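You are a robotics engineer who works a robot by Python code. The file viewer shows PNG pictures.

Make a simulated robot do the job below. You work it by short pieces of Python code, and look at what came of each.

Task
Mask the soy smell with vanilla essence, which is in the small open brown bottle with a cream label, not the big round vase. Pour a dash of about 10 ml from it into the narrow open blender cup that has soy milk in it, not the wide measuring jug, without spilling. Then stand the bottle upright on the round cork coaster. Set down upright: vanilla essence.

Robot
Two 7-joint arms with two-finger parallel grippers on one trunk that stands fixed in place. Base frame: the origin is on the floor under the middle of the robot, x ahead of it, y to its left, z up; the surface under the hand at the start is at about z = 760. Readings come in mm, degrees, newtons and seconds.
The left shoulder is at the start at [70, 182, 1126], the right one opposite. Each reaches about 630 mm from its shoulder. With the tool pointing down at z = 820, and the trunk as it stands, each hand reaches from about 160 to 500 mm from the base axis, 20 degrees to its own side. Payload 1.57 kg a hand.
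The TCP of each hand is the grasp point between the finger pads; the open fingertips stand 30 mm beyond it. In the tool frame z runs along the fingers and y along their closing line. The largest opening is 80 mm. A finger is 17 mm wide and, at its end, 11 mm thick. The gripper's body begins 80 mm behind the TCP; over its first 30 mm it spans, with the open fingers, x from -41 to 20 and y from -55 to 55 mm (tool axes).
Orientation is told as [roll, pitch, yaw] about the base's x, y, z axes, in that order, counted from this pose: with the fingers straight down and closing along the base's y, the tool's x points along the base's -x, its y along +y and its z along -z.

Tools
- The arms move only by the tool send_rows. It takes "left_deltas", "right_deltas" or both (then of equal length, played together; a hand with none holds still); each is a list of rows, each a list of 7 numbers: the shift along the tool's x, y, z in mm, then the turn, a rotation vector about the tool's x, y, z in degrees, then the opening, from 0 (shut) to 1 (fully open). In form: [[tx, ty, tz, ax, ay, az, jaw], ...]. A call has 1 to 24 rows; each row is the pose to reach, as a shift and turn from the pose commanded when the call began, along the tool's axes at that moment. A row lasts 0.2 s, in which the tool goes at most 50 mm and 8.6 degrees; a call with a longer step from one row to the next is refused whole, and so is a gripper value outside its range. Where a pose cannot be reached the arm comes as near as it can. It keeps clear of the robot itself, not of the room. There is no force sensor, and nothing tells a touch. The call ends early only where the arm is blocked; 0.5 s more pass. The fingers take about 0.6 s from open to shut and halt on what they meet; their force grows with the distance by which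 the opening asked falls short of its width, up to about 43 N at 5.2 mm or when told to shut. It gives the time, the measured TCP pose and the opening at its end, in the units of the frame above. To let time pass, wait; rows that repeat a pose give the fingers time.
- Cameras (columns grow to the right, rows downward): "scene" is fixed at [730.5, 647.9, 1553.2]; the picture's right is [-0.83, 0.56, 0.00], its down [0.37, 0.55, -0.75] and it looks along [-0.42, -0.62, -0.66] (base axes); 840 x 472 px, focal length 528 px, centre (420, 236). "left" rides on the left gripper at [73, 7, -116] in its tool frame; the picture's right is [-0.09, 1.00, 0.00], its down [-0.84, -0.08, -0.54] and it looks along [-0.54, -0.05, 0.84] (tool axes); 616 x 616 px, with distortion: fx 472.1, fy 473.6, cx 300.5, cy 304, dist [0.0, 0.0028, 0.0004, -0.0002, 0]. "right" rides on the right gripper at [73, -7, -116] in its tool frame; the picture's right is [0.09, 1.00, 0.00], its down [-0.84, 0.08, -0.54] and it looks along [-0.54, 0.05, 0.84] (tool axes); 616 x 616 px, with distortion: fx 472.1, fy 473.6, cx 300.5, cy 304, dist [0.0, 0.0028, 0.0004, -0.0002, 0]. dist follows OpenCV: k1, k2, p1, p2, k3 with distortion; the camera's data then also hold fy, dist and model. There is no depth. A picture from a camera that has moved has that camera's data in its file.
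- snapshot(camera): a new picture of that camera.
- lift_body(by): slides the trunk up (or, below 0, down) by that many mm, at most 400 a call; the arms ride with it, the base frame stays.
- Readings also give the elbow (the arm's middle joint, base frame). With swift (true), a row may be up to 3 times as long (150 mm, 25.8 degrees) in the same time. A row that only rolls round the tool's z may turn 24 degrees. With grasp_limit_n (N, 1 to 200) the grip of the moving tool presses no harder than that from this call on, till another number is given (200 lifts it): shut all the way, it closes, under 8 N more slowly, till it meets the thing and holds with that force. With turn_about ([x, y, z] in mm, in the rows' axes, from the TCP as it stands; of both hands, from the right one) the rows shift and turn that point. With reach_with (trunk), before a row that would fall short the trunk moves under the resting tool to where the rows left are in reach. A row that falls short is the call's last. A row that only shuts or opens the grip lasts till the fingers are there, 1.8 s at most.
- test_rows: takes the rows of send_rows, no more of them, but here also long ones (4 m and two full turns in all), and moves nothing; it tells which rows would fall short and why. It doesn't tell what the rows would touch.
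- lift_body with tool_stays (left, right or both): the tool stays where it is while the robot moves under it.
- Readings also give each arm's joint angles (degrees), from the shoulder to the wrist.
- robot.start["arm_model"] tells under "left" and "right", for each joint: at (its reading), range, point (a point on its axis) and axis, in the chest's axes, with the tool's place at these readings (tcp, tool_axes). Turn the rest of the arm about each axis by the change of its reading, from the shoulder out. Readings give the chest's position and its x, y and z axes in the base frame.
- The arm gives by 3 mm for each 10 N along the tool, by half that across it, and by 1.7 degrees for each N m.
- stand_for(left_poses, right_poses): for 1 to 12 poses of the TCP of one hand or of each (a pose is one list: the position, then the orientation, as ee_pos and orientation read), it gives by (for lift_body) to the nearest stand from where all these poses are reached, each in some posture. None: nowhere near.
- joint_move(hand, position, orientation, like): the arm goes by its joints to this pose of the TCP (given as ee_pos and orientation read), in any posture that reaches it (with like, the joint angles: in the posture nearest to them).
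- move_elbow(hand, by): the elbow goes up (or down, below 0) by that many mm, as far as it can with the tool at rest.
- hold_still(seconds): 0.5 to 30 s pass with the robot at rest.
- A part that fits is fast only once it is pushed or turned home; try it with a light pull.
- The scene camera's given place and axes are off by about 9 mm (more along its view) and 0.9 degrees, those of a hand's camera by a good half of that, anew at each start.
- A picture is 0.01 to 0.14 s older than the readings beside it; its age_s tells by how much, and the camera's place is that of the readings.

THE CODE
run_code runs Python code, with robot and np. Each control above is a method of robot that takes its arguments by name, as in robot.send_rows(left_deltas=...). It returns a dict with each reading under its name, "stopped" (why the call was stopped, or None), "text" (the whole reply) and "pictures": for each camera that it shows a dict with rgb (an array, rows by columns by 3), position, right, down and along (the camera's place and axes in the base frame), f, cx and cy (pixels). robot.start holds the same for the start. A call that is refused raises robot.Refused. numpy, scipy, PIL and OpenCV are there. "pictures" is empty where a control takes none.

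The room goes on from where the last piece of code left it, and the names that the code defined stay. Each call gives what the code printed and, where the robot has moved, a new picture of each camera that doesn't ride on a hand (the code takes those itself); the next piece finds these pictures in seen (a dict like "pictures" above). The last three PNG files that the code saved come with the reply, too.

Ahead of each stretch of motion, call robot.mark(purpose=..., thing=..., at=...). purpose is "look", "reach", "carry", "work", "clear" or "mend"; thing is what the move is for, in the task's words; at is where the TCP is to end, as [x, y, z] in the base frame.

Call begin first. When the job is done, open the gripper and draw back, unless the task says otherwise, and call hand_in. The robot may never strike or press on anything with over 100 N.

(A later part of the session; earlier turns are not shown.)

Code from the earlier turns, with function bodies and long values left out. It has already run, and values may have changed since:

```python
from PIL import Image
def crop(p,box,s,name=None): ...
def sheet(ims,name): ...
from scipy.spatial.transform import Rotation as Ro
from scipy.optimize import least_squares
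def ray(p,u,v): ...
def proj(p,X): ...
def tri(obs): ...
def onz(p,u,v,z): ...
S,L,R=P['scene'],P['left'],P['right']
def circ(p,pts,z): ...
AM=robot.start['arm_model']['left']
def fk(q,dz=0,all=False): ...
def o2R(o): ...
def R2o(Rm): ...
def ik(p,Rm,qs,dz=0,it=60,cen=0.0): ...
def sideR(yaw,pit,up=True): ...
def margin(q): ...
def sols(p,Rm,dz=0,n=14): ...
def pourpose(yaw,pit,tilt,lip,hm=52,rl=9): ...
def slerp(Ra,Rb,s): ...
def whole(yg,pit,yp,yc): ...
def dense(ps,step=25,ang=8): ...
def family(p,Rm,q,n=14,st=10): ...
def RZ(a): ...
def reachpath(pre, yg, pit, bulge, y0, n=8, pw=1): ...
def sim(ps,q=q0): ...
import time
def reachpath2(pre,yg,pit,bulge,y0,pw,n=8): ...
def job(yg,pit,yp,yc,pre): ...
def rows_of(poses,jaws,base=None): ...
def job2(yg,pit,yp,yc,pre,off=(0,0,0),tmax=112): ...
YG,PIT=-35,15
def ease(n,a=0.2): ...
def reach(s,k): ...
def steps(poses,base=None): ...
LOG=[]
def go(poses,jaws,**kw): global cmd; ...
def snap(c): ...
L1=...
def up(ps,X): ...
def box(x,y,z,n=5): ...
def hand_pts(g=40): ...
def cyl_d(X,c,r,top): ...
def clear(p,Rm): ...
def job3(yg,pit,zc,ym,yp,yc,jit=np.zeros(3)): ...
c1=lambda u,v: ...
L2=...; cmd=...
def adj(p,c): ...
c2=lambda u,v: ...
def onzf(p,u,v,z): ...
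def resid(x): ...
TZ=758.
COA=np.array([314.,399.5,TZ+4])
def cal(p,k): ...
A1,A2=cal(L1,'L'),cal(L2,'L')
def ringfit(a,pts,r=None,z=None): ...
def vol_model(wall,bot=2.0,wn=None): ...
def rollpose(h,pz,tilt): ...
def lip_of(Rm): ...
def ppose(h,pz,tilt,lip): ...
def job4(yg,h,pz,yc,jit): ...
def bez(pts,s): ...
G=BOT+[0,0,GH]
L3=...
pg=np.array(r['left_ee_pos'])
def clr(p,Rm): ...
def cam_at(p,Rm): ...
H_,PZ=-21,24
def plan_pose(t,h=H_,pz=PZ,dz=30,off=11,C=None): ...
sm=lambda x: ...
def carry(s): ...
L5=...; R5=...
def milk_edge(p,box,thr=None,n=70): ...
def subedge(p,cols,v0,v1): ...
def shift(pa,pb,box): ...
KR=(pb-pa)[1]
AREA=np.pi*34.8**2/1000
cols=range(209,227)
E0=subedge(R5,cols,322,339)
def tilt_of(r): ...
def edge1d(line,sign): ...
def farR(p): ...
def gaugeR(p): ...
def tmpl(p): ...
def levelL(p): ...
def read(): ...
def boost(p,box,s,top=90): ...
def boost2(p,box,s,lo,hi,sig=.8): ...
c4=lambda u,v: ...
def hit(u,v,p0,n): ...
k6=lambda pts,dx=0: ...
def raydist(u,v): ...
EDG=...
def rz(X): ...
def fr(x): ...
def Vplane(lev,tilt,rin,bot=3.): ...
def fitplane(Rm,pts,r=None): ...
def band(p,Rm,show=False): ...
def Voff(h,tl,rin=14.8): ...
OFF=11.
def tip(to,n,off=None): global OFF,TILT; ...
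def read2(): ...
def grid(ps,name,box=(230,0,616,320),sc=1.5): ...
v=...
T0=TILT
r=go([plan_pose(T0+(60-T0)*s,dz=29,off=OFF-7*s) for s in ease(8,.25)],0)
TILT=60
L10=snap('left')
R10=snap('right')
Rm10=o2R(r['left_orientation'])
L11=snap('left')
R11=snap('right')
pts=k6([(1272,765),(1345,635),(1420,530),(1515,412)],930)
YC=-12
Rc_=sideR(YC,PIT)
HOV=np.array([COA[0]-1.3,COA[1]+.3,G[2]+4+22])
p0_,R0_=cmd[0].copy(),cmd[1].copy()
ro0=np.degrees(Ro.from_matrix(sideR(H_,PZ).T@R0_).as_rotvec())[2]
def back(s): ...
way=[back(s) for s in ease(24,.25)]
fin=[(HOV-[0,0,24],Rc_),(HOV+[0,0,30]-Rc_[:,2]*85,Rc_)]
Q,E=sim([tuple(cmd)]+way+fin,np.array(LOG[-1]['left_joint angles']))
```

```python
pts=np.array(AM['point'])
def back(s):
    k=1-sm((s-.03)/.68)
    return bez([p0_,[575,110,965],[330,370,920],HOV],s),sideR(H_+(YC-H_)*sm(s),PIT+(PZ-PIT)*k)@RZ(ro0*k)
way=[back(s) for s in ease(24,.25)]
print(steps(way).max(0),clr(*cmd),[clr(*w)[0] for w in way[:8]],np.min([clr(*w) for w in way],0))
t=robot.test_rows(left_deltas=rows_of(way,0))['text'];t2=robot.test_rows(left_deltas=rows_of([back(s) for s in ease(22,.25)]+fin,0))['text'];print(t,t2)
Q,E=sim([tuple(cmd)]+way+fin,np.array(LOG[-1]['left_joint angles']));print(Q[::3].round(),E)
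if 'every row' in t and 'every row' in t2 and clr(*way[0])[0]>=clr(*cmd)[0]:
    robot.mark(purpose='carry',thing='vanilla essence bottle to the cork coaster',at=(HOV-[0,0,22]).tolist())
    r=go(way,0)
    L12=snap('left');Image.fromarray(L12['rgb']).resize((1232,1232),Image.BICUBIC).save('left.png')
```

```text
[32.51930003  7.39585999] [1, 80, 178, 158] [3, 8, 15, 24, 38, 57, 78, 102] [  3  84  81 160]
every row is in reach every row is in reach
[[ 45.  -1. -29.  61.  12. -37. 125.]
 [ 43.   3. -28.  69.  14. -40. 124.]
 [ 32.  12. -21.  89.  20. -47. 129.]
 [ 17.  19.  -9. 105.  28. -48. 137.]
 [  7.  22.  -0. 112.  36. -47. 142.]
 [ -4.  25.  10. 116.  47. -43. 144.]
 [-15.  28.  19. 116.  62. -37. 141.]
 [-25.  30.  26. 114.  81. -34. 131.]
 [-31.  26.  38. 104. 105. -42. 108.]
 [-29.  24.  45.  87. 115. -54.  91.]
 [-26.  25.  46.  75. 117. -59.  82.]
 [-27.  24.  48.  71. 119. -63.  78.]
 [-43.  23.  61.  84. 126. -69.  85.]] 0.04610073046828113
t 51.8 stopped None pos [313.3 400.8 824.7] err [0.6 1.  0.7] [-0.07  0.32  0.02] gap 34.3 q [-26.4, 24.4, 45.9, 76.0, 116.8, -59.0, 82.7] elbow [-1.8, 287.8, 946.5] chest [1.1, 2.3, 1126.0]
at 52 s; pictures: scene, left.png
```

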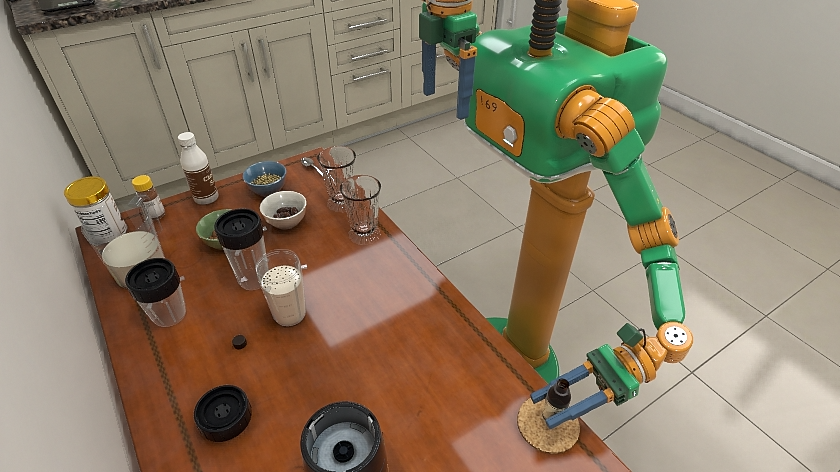

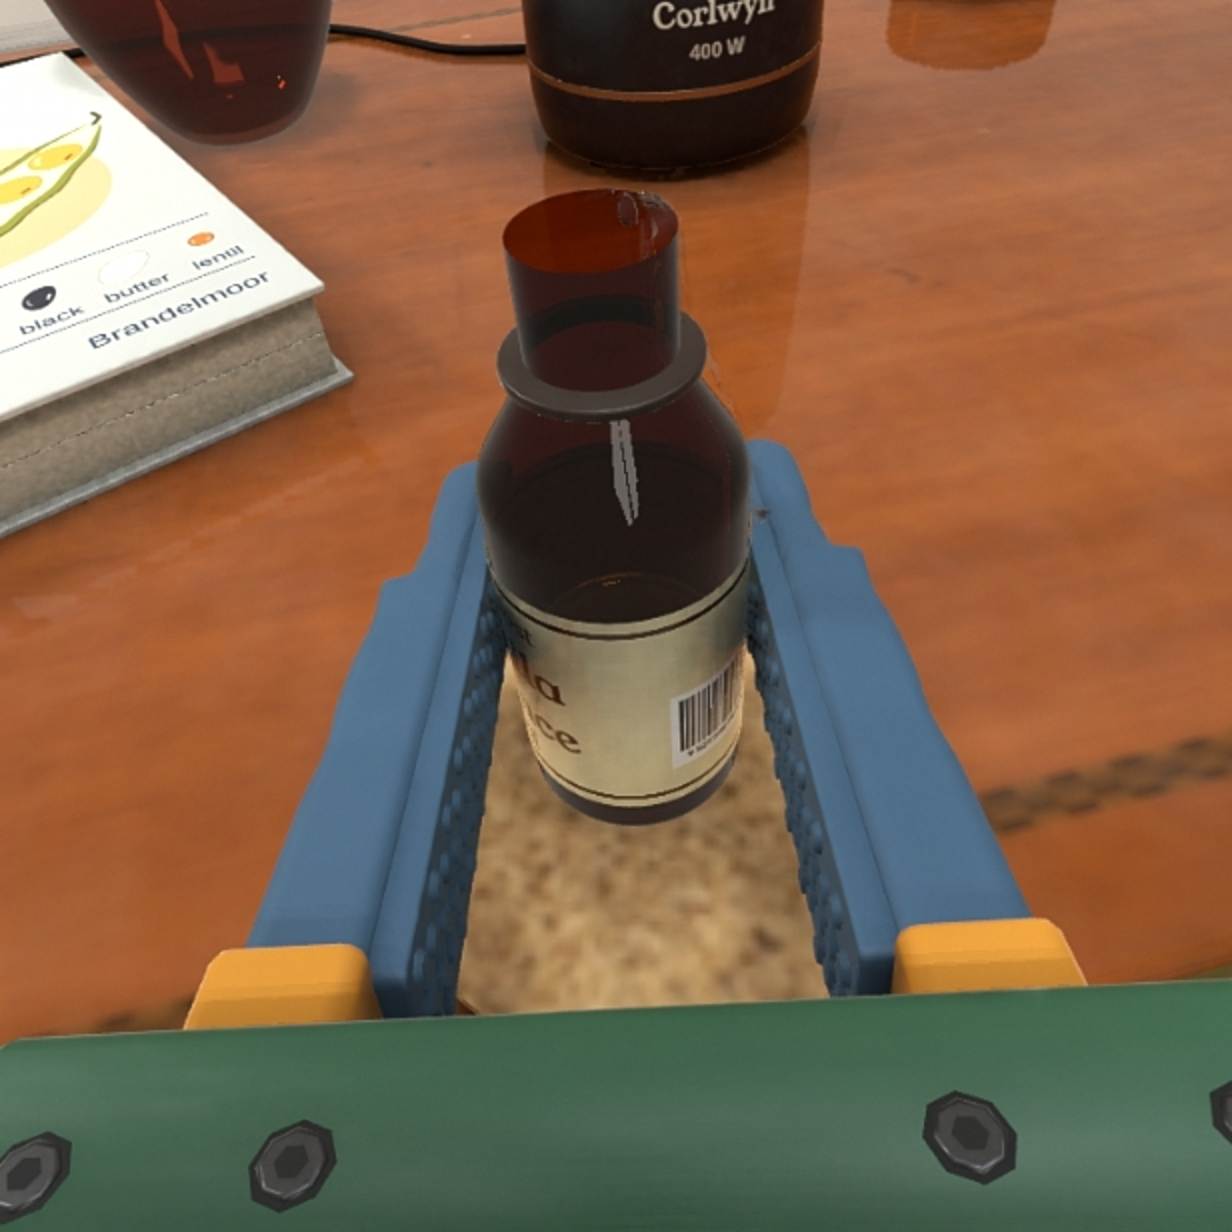

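```python
k7=lambda pp:[(100+u/7,380+v/7) for u,v in pp]
top=k7([(385,280),(362,400),(318,520),(240,650),(180,740)]);mid=k7([(400,280),(375,400),(330,520),(250,655),(190,742)]);bot=k7([(420,270),(392,420),(340,555),(275,665),(180,790)])
f=lambda v:np.r_[[np.linalg.norm(onzf(A1,u,w,TZ)[:2]-v[:2])-50 for u,w in bot],[np.linalg.norm(onzf(A1,u,w,TZ+v[2])[:2]-v[:2])-50 for u,w in mid],(v[:2]-COA[:2])/8]
s=least_squares(f,[314,399,4]);print(s.x,s.fun.round(1))
TH=float(np.clip(s.x[2]+.7,4,8));print('thickness',TH)
PL=np.array([HOV[0],HOV[1],pg[2]+TH-1.2])
way=[(HOV+(PL-HOV)*s,Rc_) for s in (.15,.42,.68,.86,.96,1)]
r=go(way,0)
L13=snap('left');S13=snap('scene');sheet([crop(L12,(200,80,430,520),3),crop(L13,(200,80,430,520),3)],'a.png');crop(S13,(500,360,620,465),8,'b.png')
```

```text
[316.11342714 399.6336133    3.27235894] [ 0.1  0.   0.1 -0.1 -0.1 -0.1 -0.1  0.  -0.1  0.2  0.3  0. ]
thickness 4.0
t 53.2 stopped None pos [312.2 397.1 804.6] err [-0.5 -2.7  3.9] [ 0.06 -0.22  0.09] gap 34.3 q [-22.0, 24.3, 44.9, 67.1, 117.4, -61.7, 76.1] elbow [9.9, 283.2, 937.6] chest [0.9, 0.4, 1125.8]
at 53 s; pictures: scene, a.png, b.png
```

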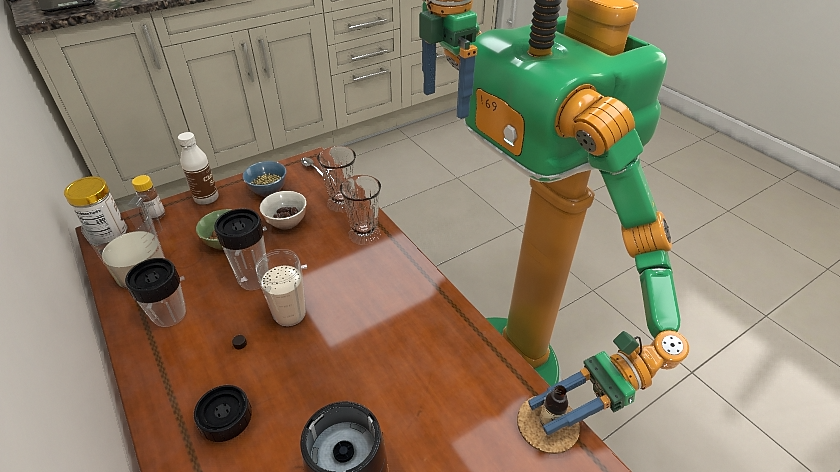

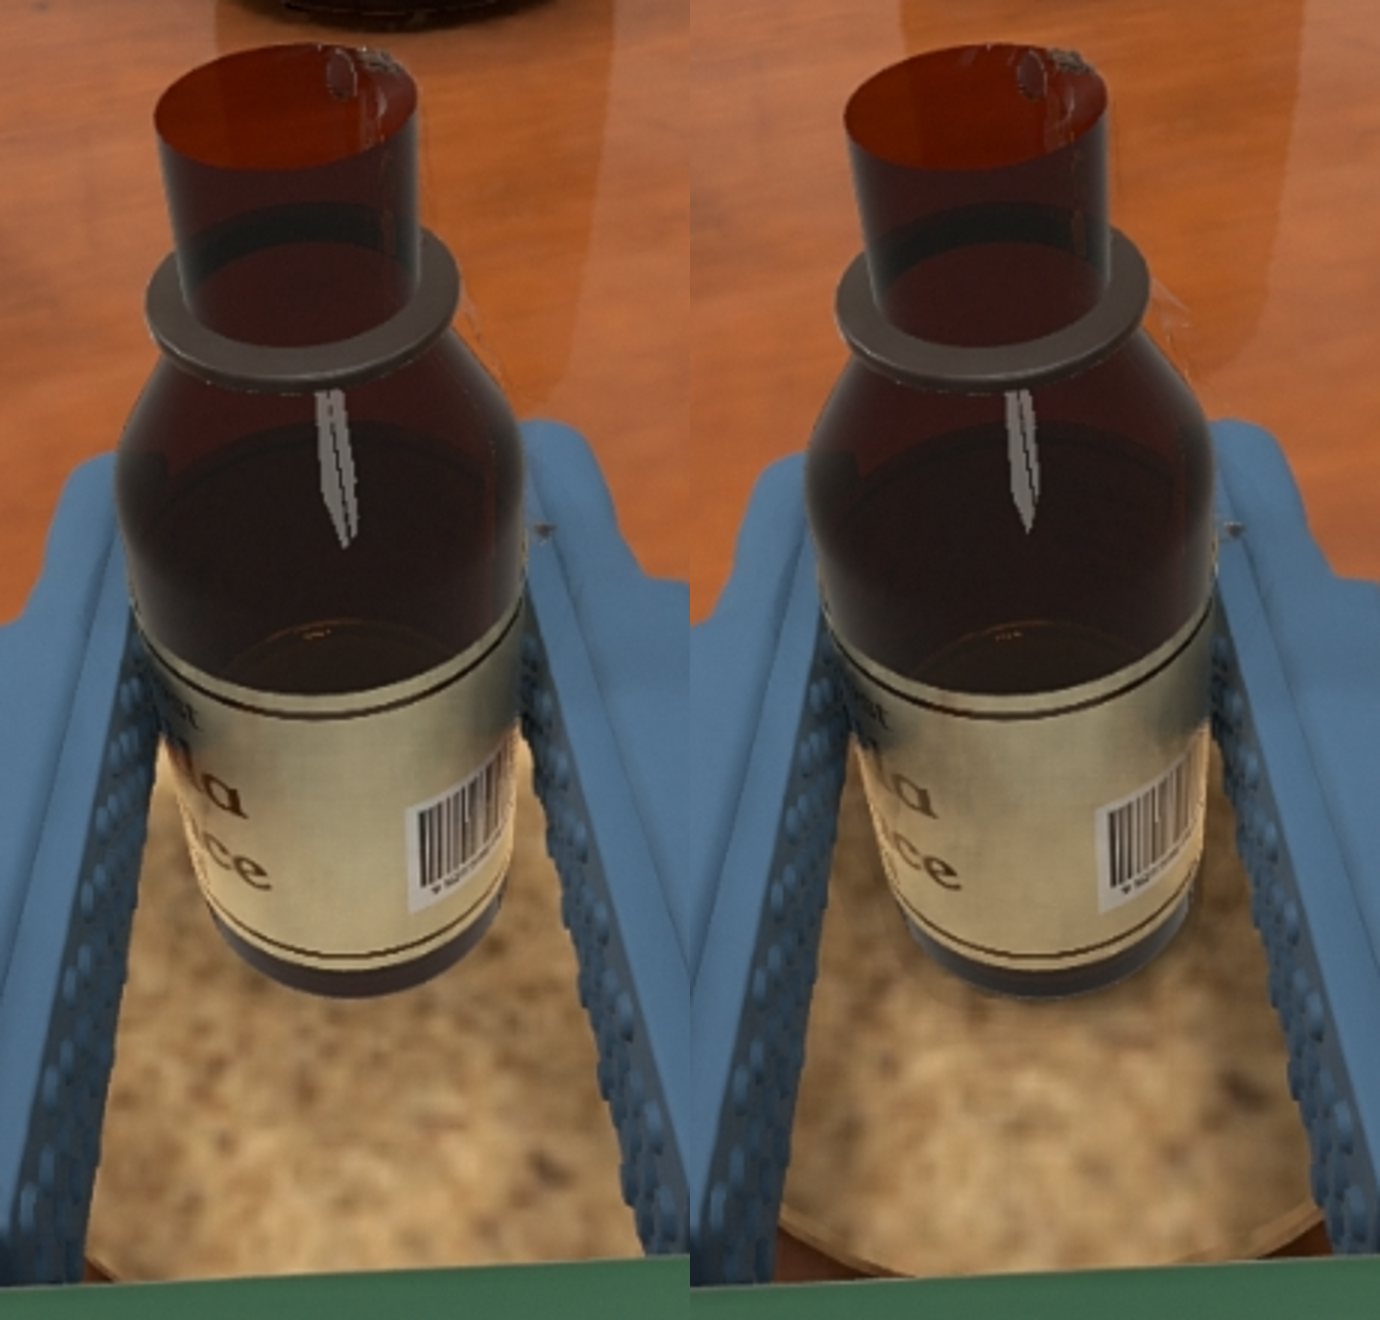

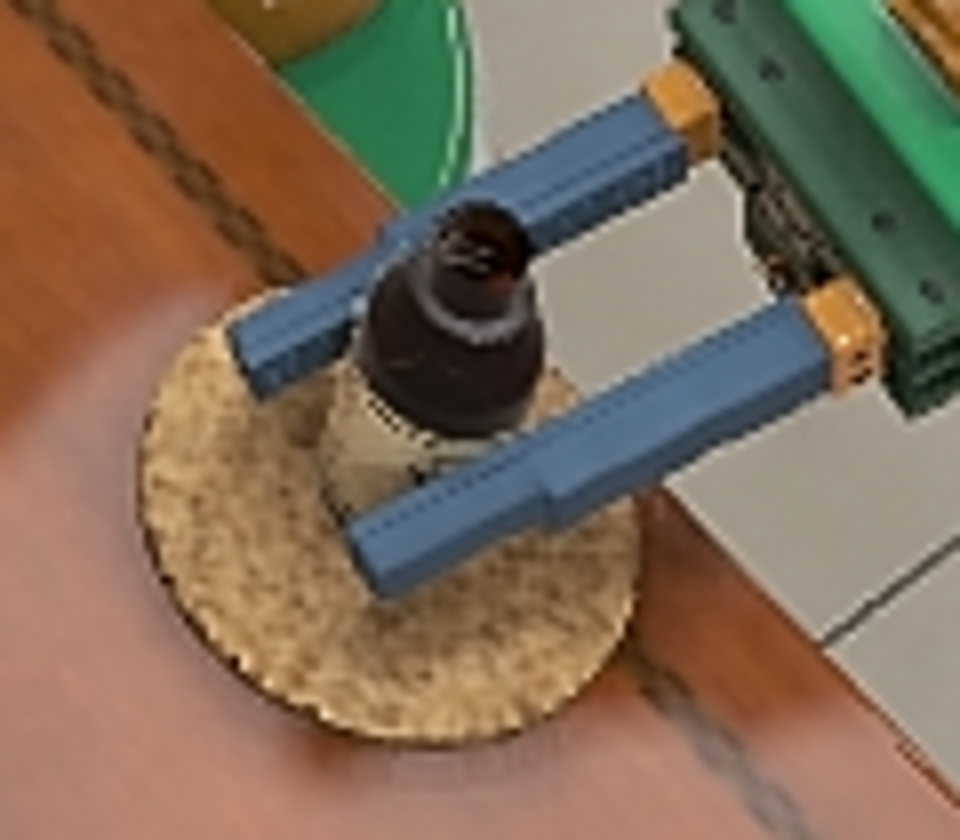

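```python
pm=np.array(LOG[-1]['left_ee_pos']);P1=cmd[0]+(pm-cmd[0])*.75
END=P1-Rc_[:,2]*95+[0,0,45]
way=[(P1,Rc_)]*4+[(bez([P1,P1-Rc_[:,2]*60,END],s),Rc_) for s in ease(8,.3)]
jaws=[0,.55,.8,1]+[1]*8
t=robot.test_rows(left_deltas=rows_of(way,jaws))['text'];print(t,END,steps(way).max(0))
if 'every row' in t:
    robot.mark(purpose='clear',thing='vanilla essence bottle',at=END.tolist())
    r=go(way,jaws)
    L14=snap('left');S14=snap('scene');R14=snap('right')
    Image.fromarray(L14['rgb']).resize((1232,1232),Image.BICUBIC).save('left.png')
    sheet([crop(S,(170,190,400,400),4),crop(S14,(170,190,400,400),4)],'a.png')
    sheet([crop(R,(130,240,360,460),4),crop(R14,(130,240,360,460),4)],'b.png')
```

```text
every row is in reach [222.5672872  416.85359082 873.21280928] [19.00359824  0.        ]
t 56.5 stopped None pos [222.8 415.7 872.4] err [ 0.2 -1.2 -0.8] [-0.14  0.23  0.02] gap 79.9 q [-44.2, 20.9, 61.9, 84.4, 125.5, -70.3, 85.0] elbow [-64.3, 280.7, 975.9] chest [1.4, 2.7, 1125.5]
at 56 s; pictures: scene, left.png, a.png, b.png
```

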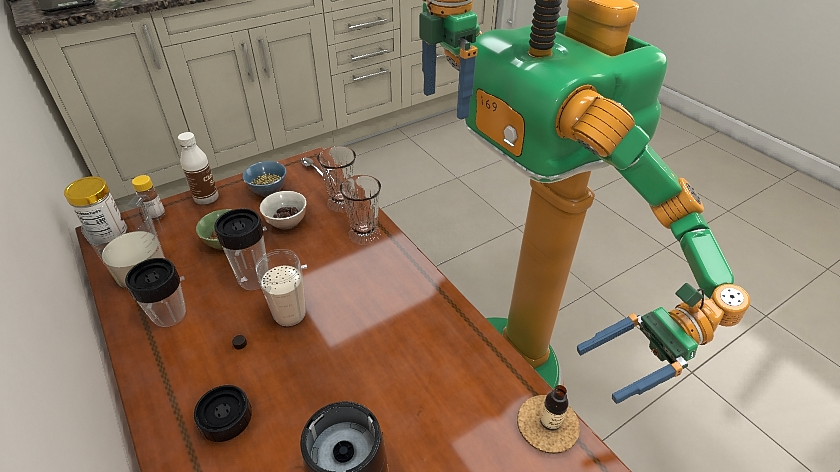

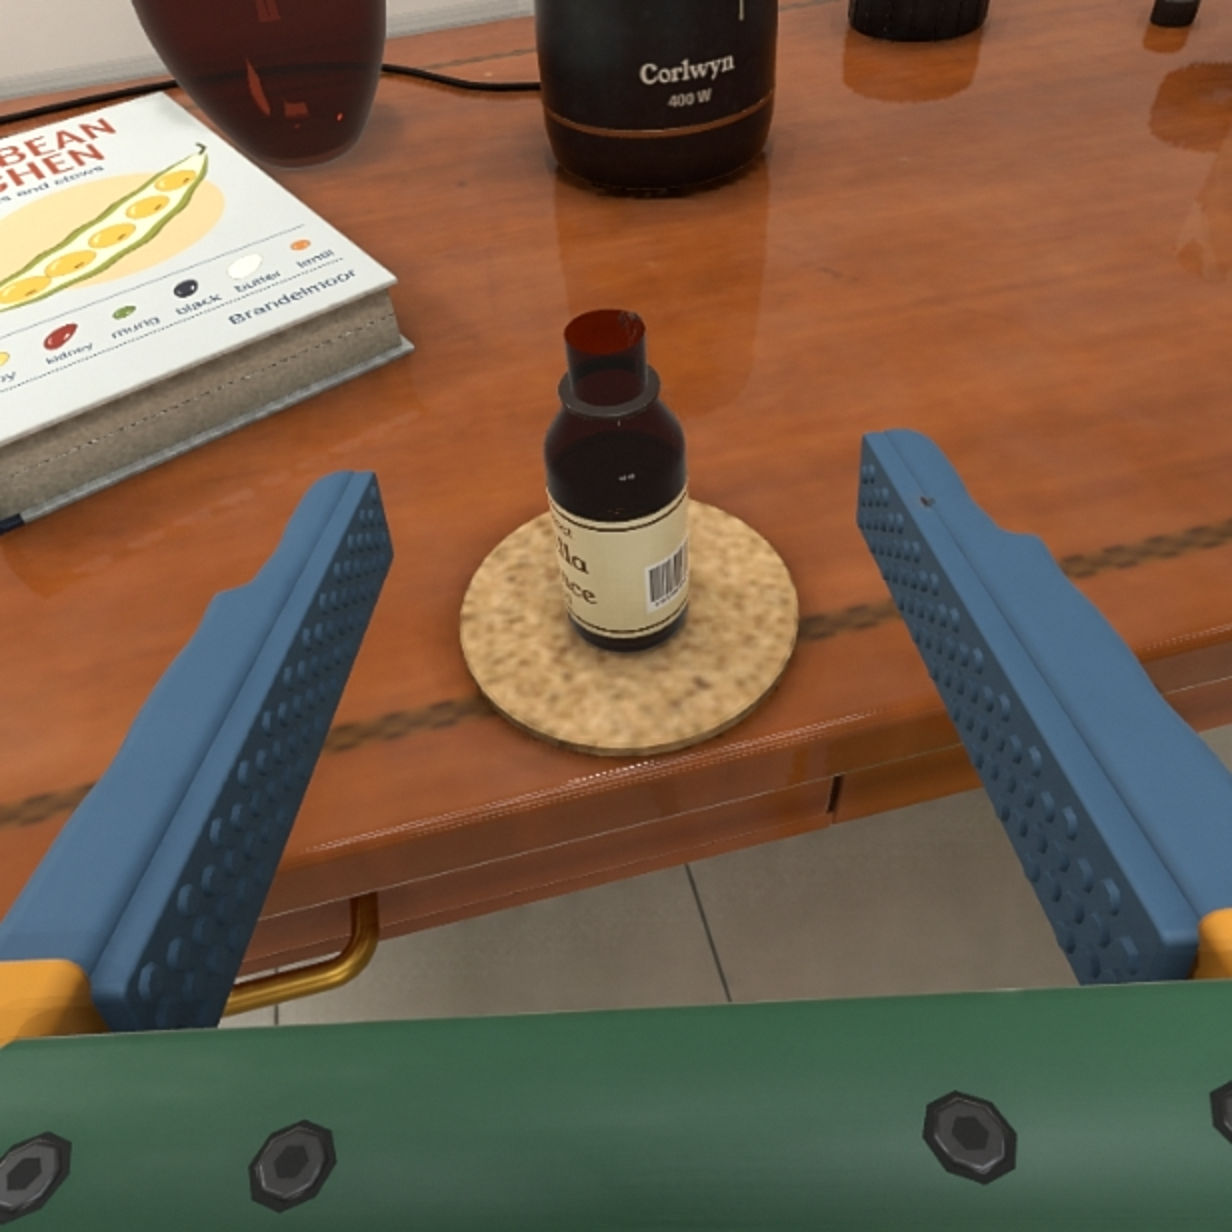

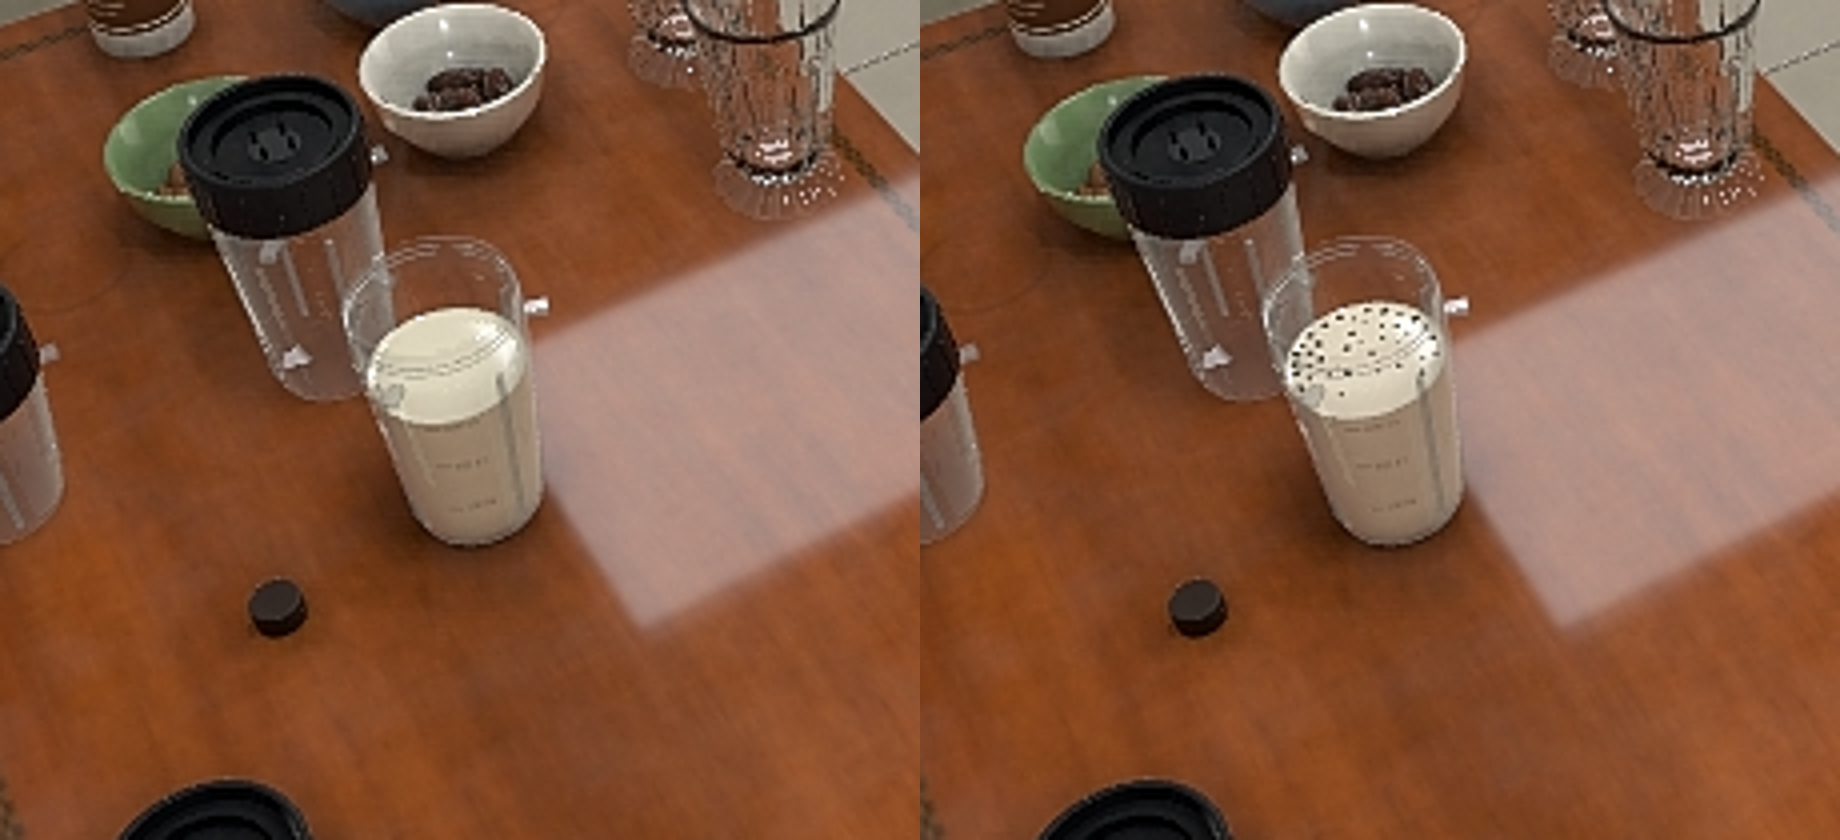

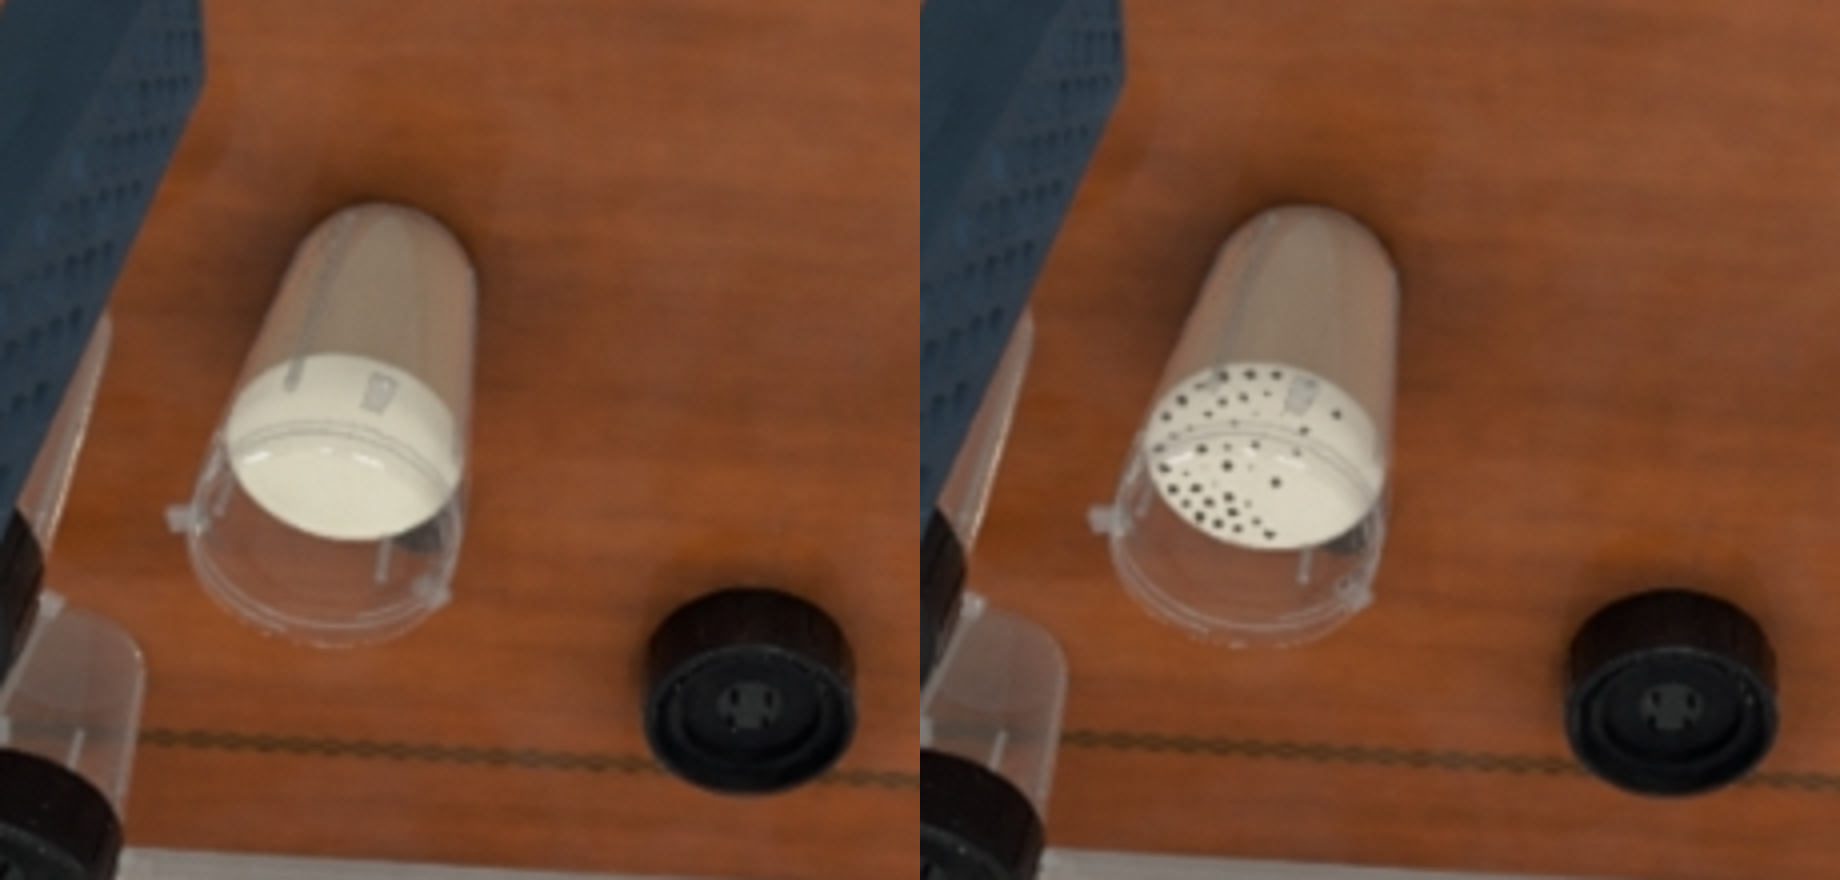

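Request:
hand_in()

```text
Handed in.
```

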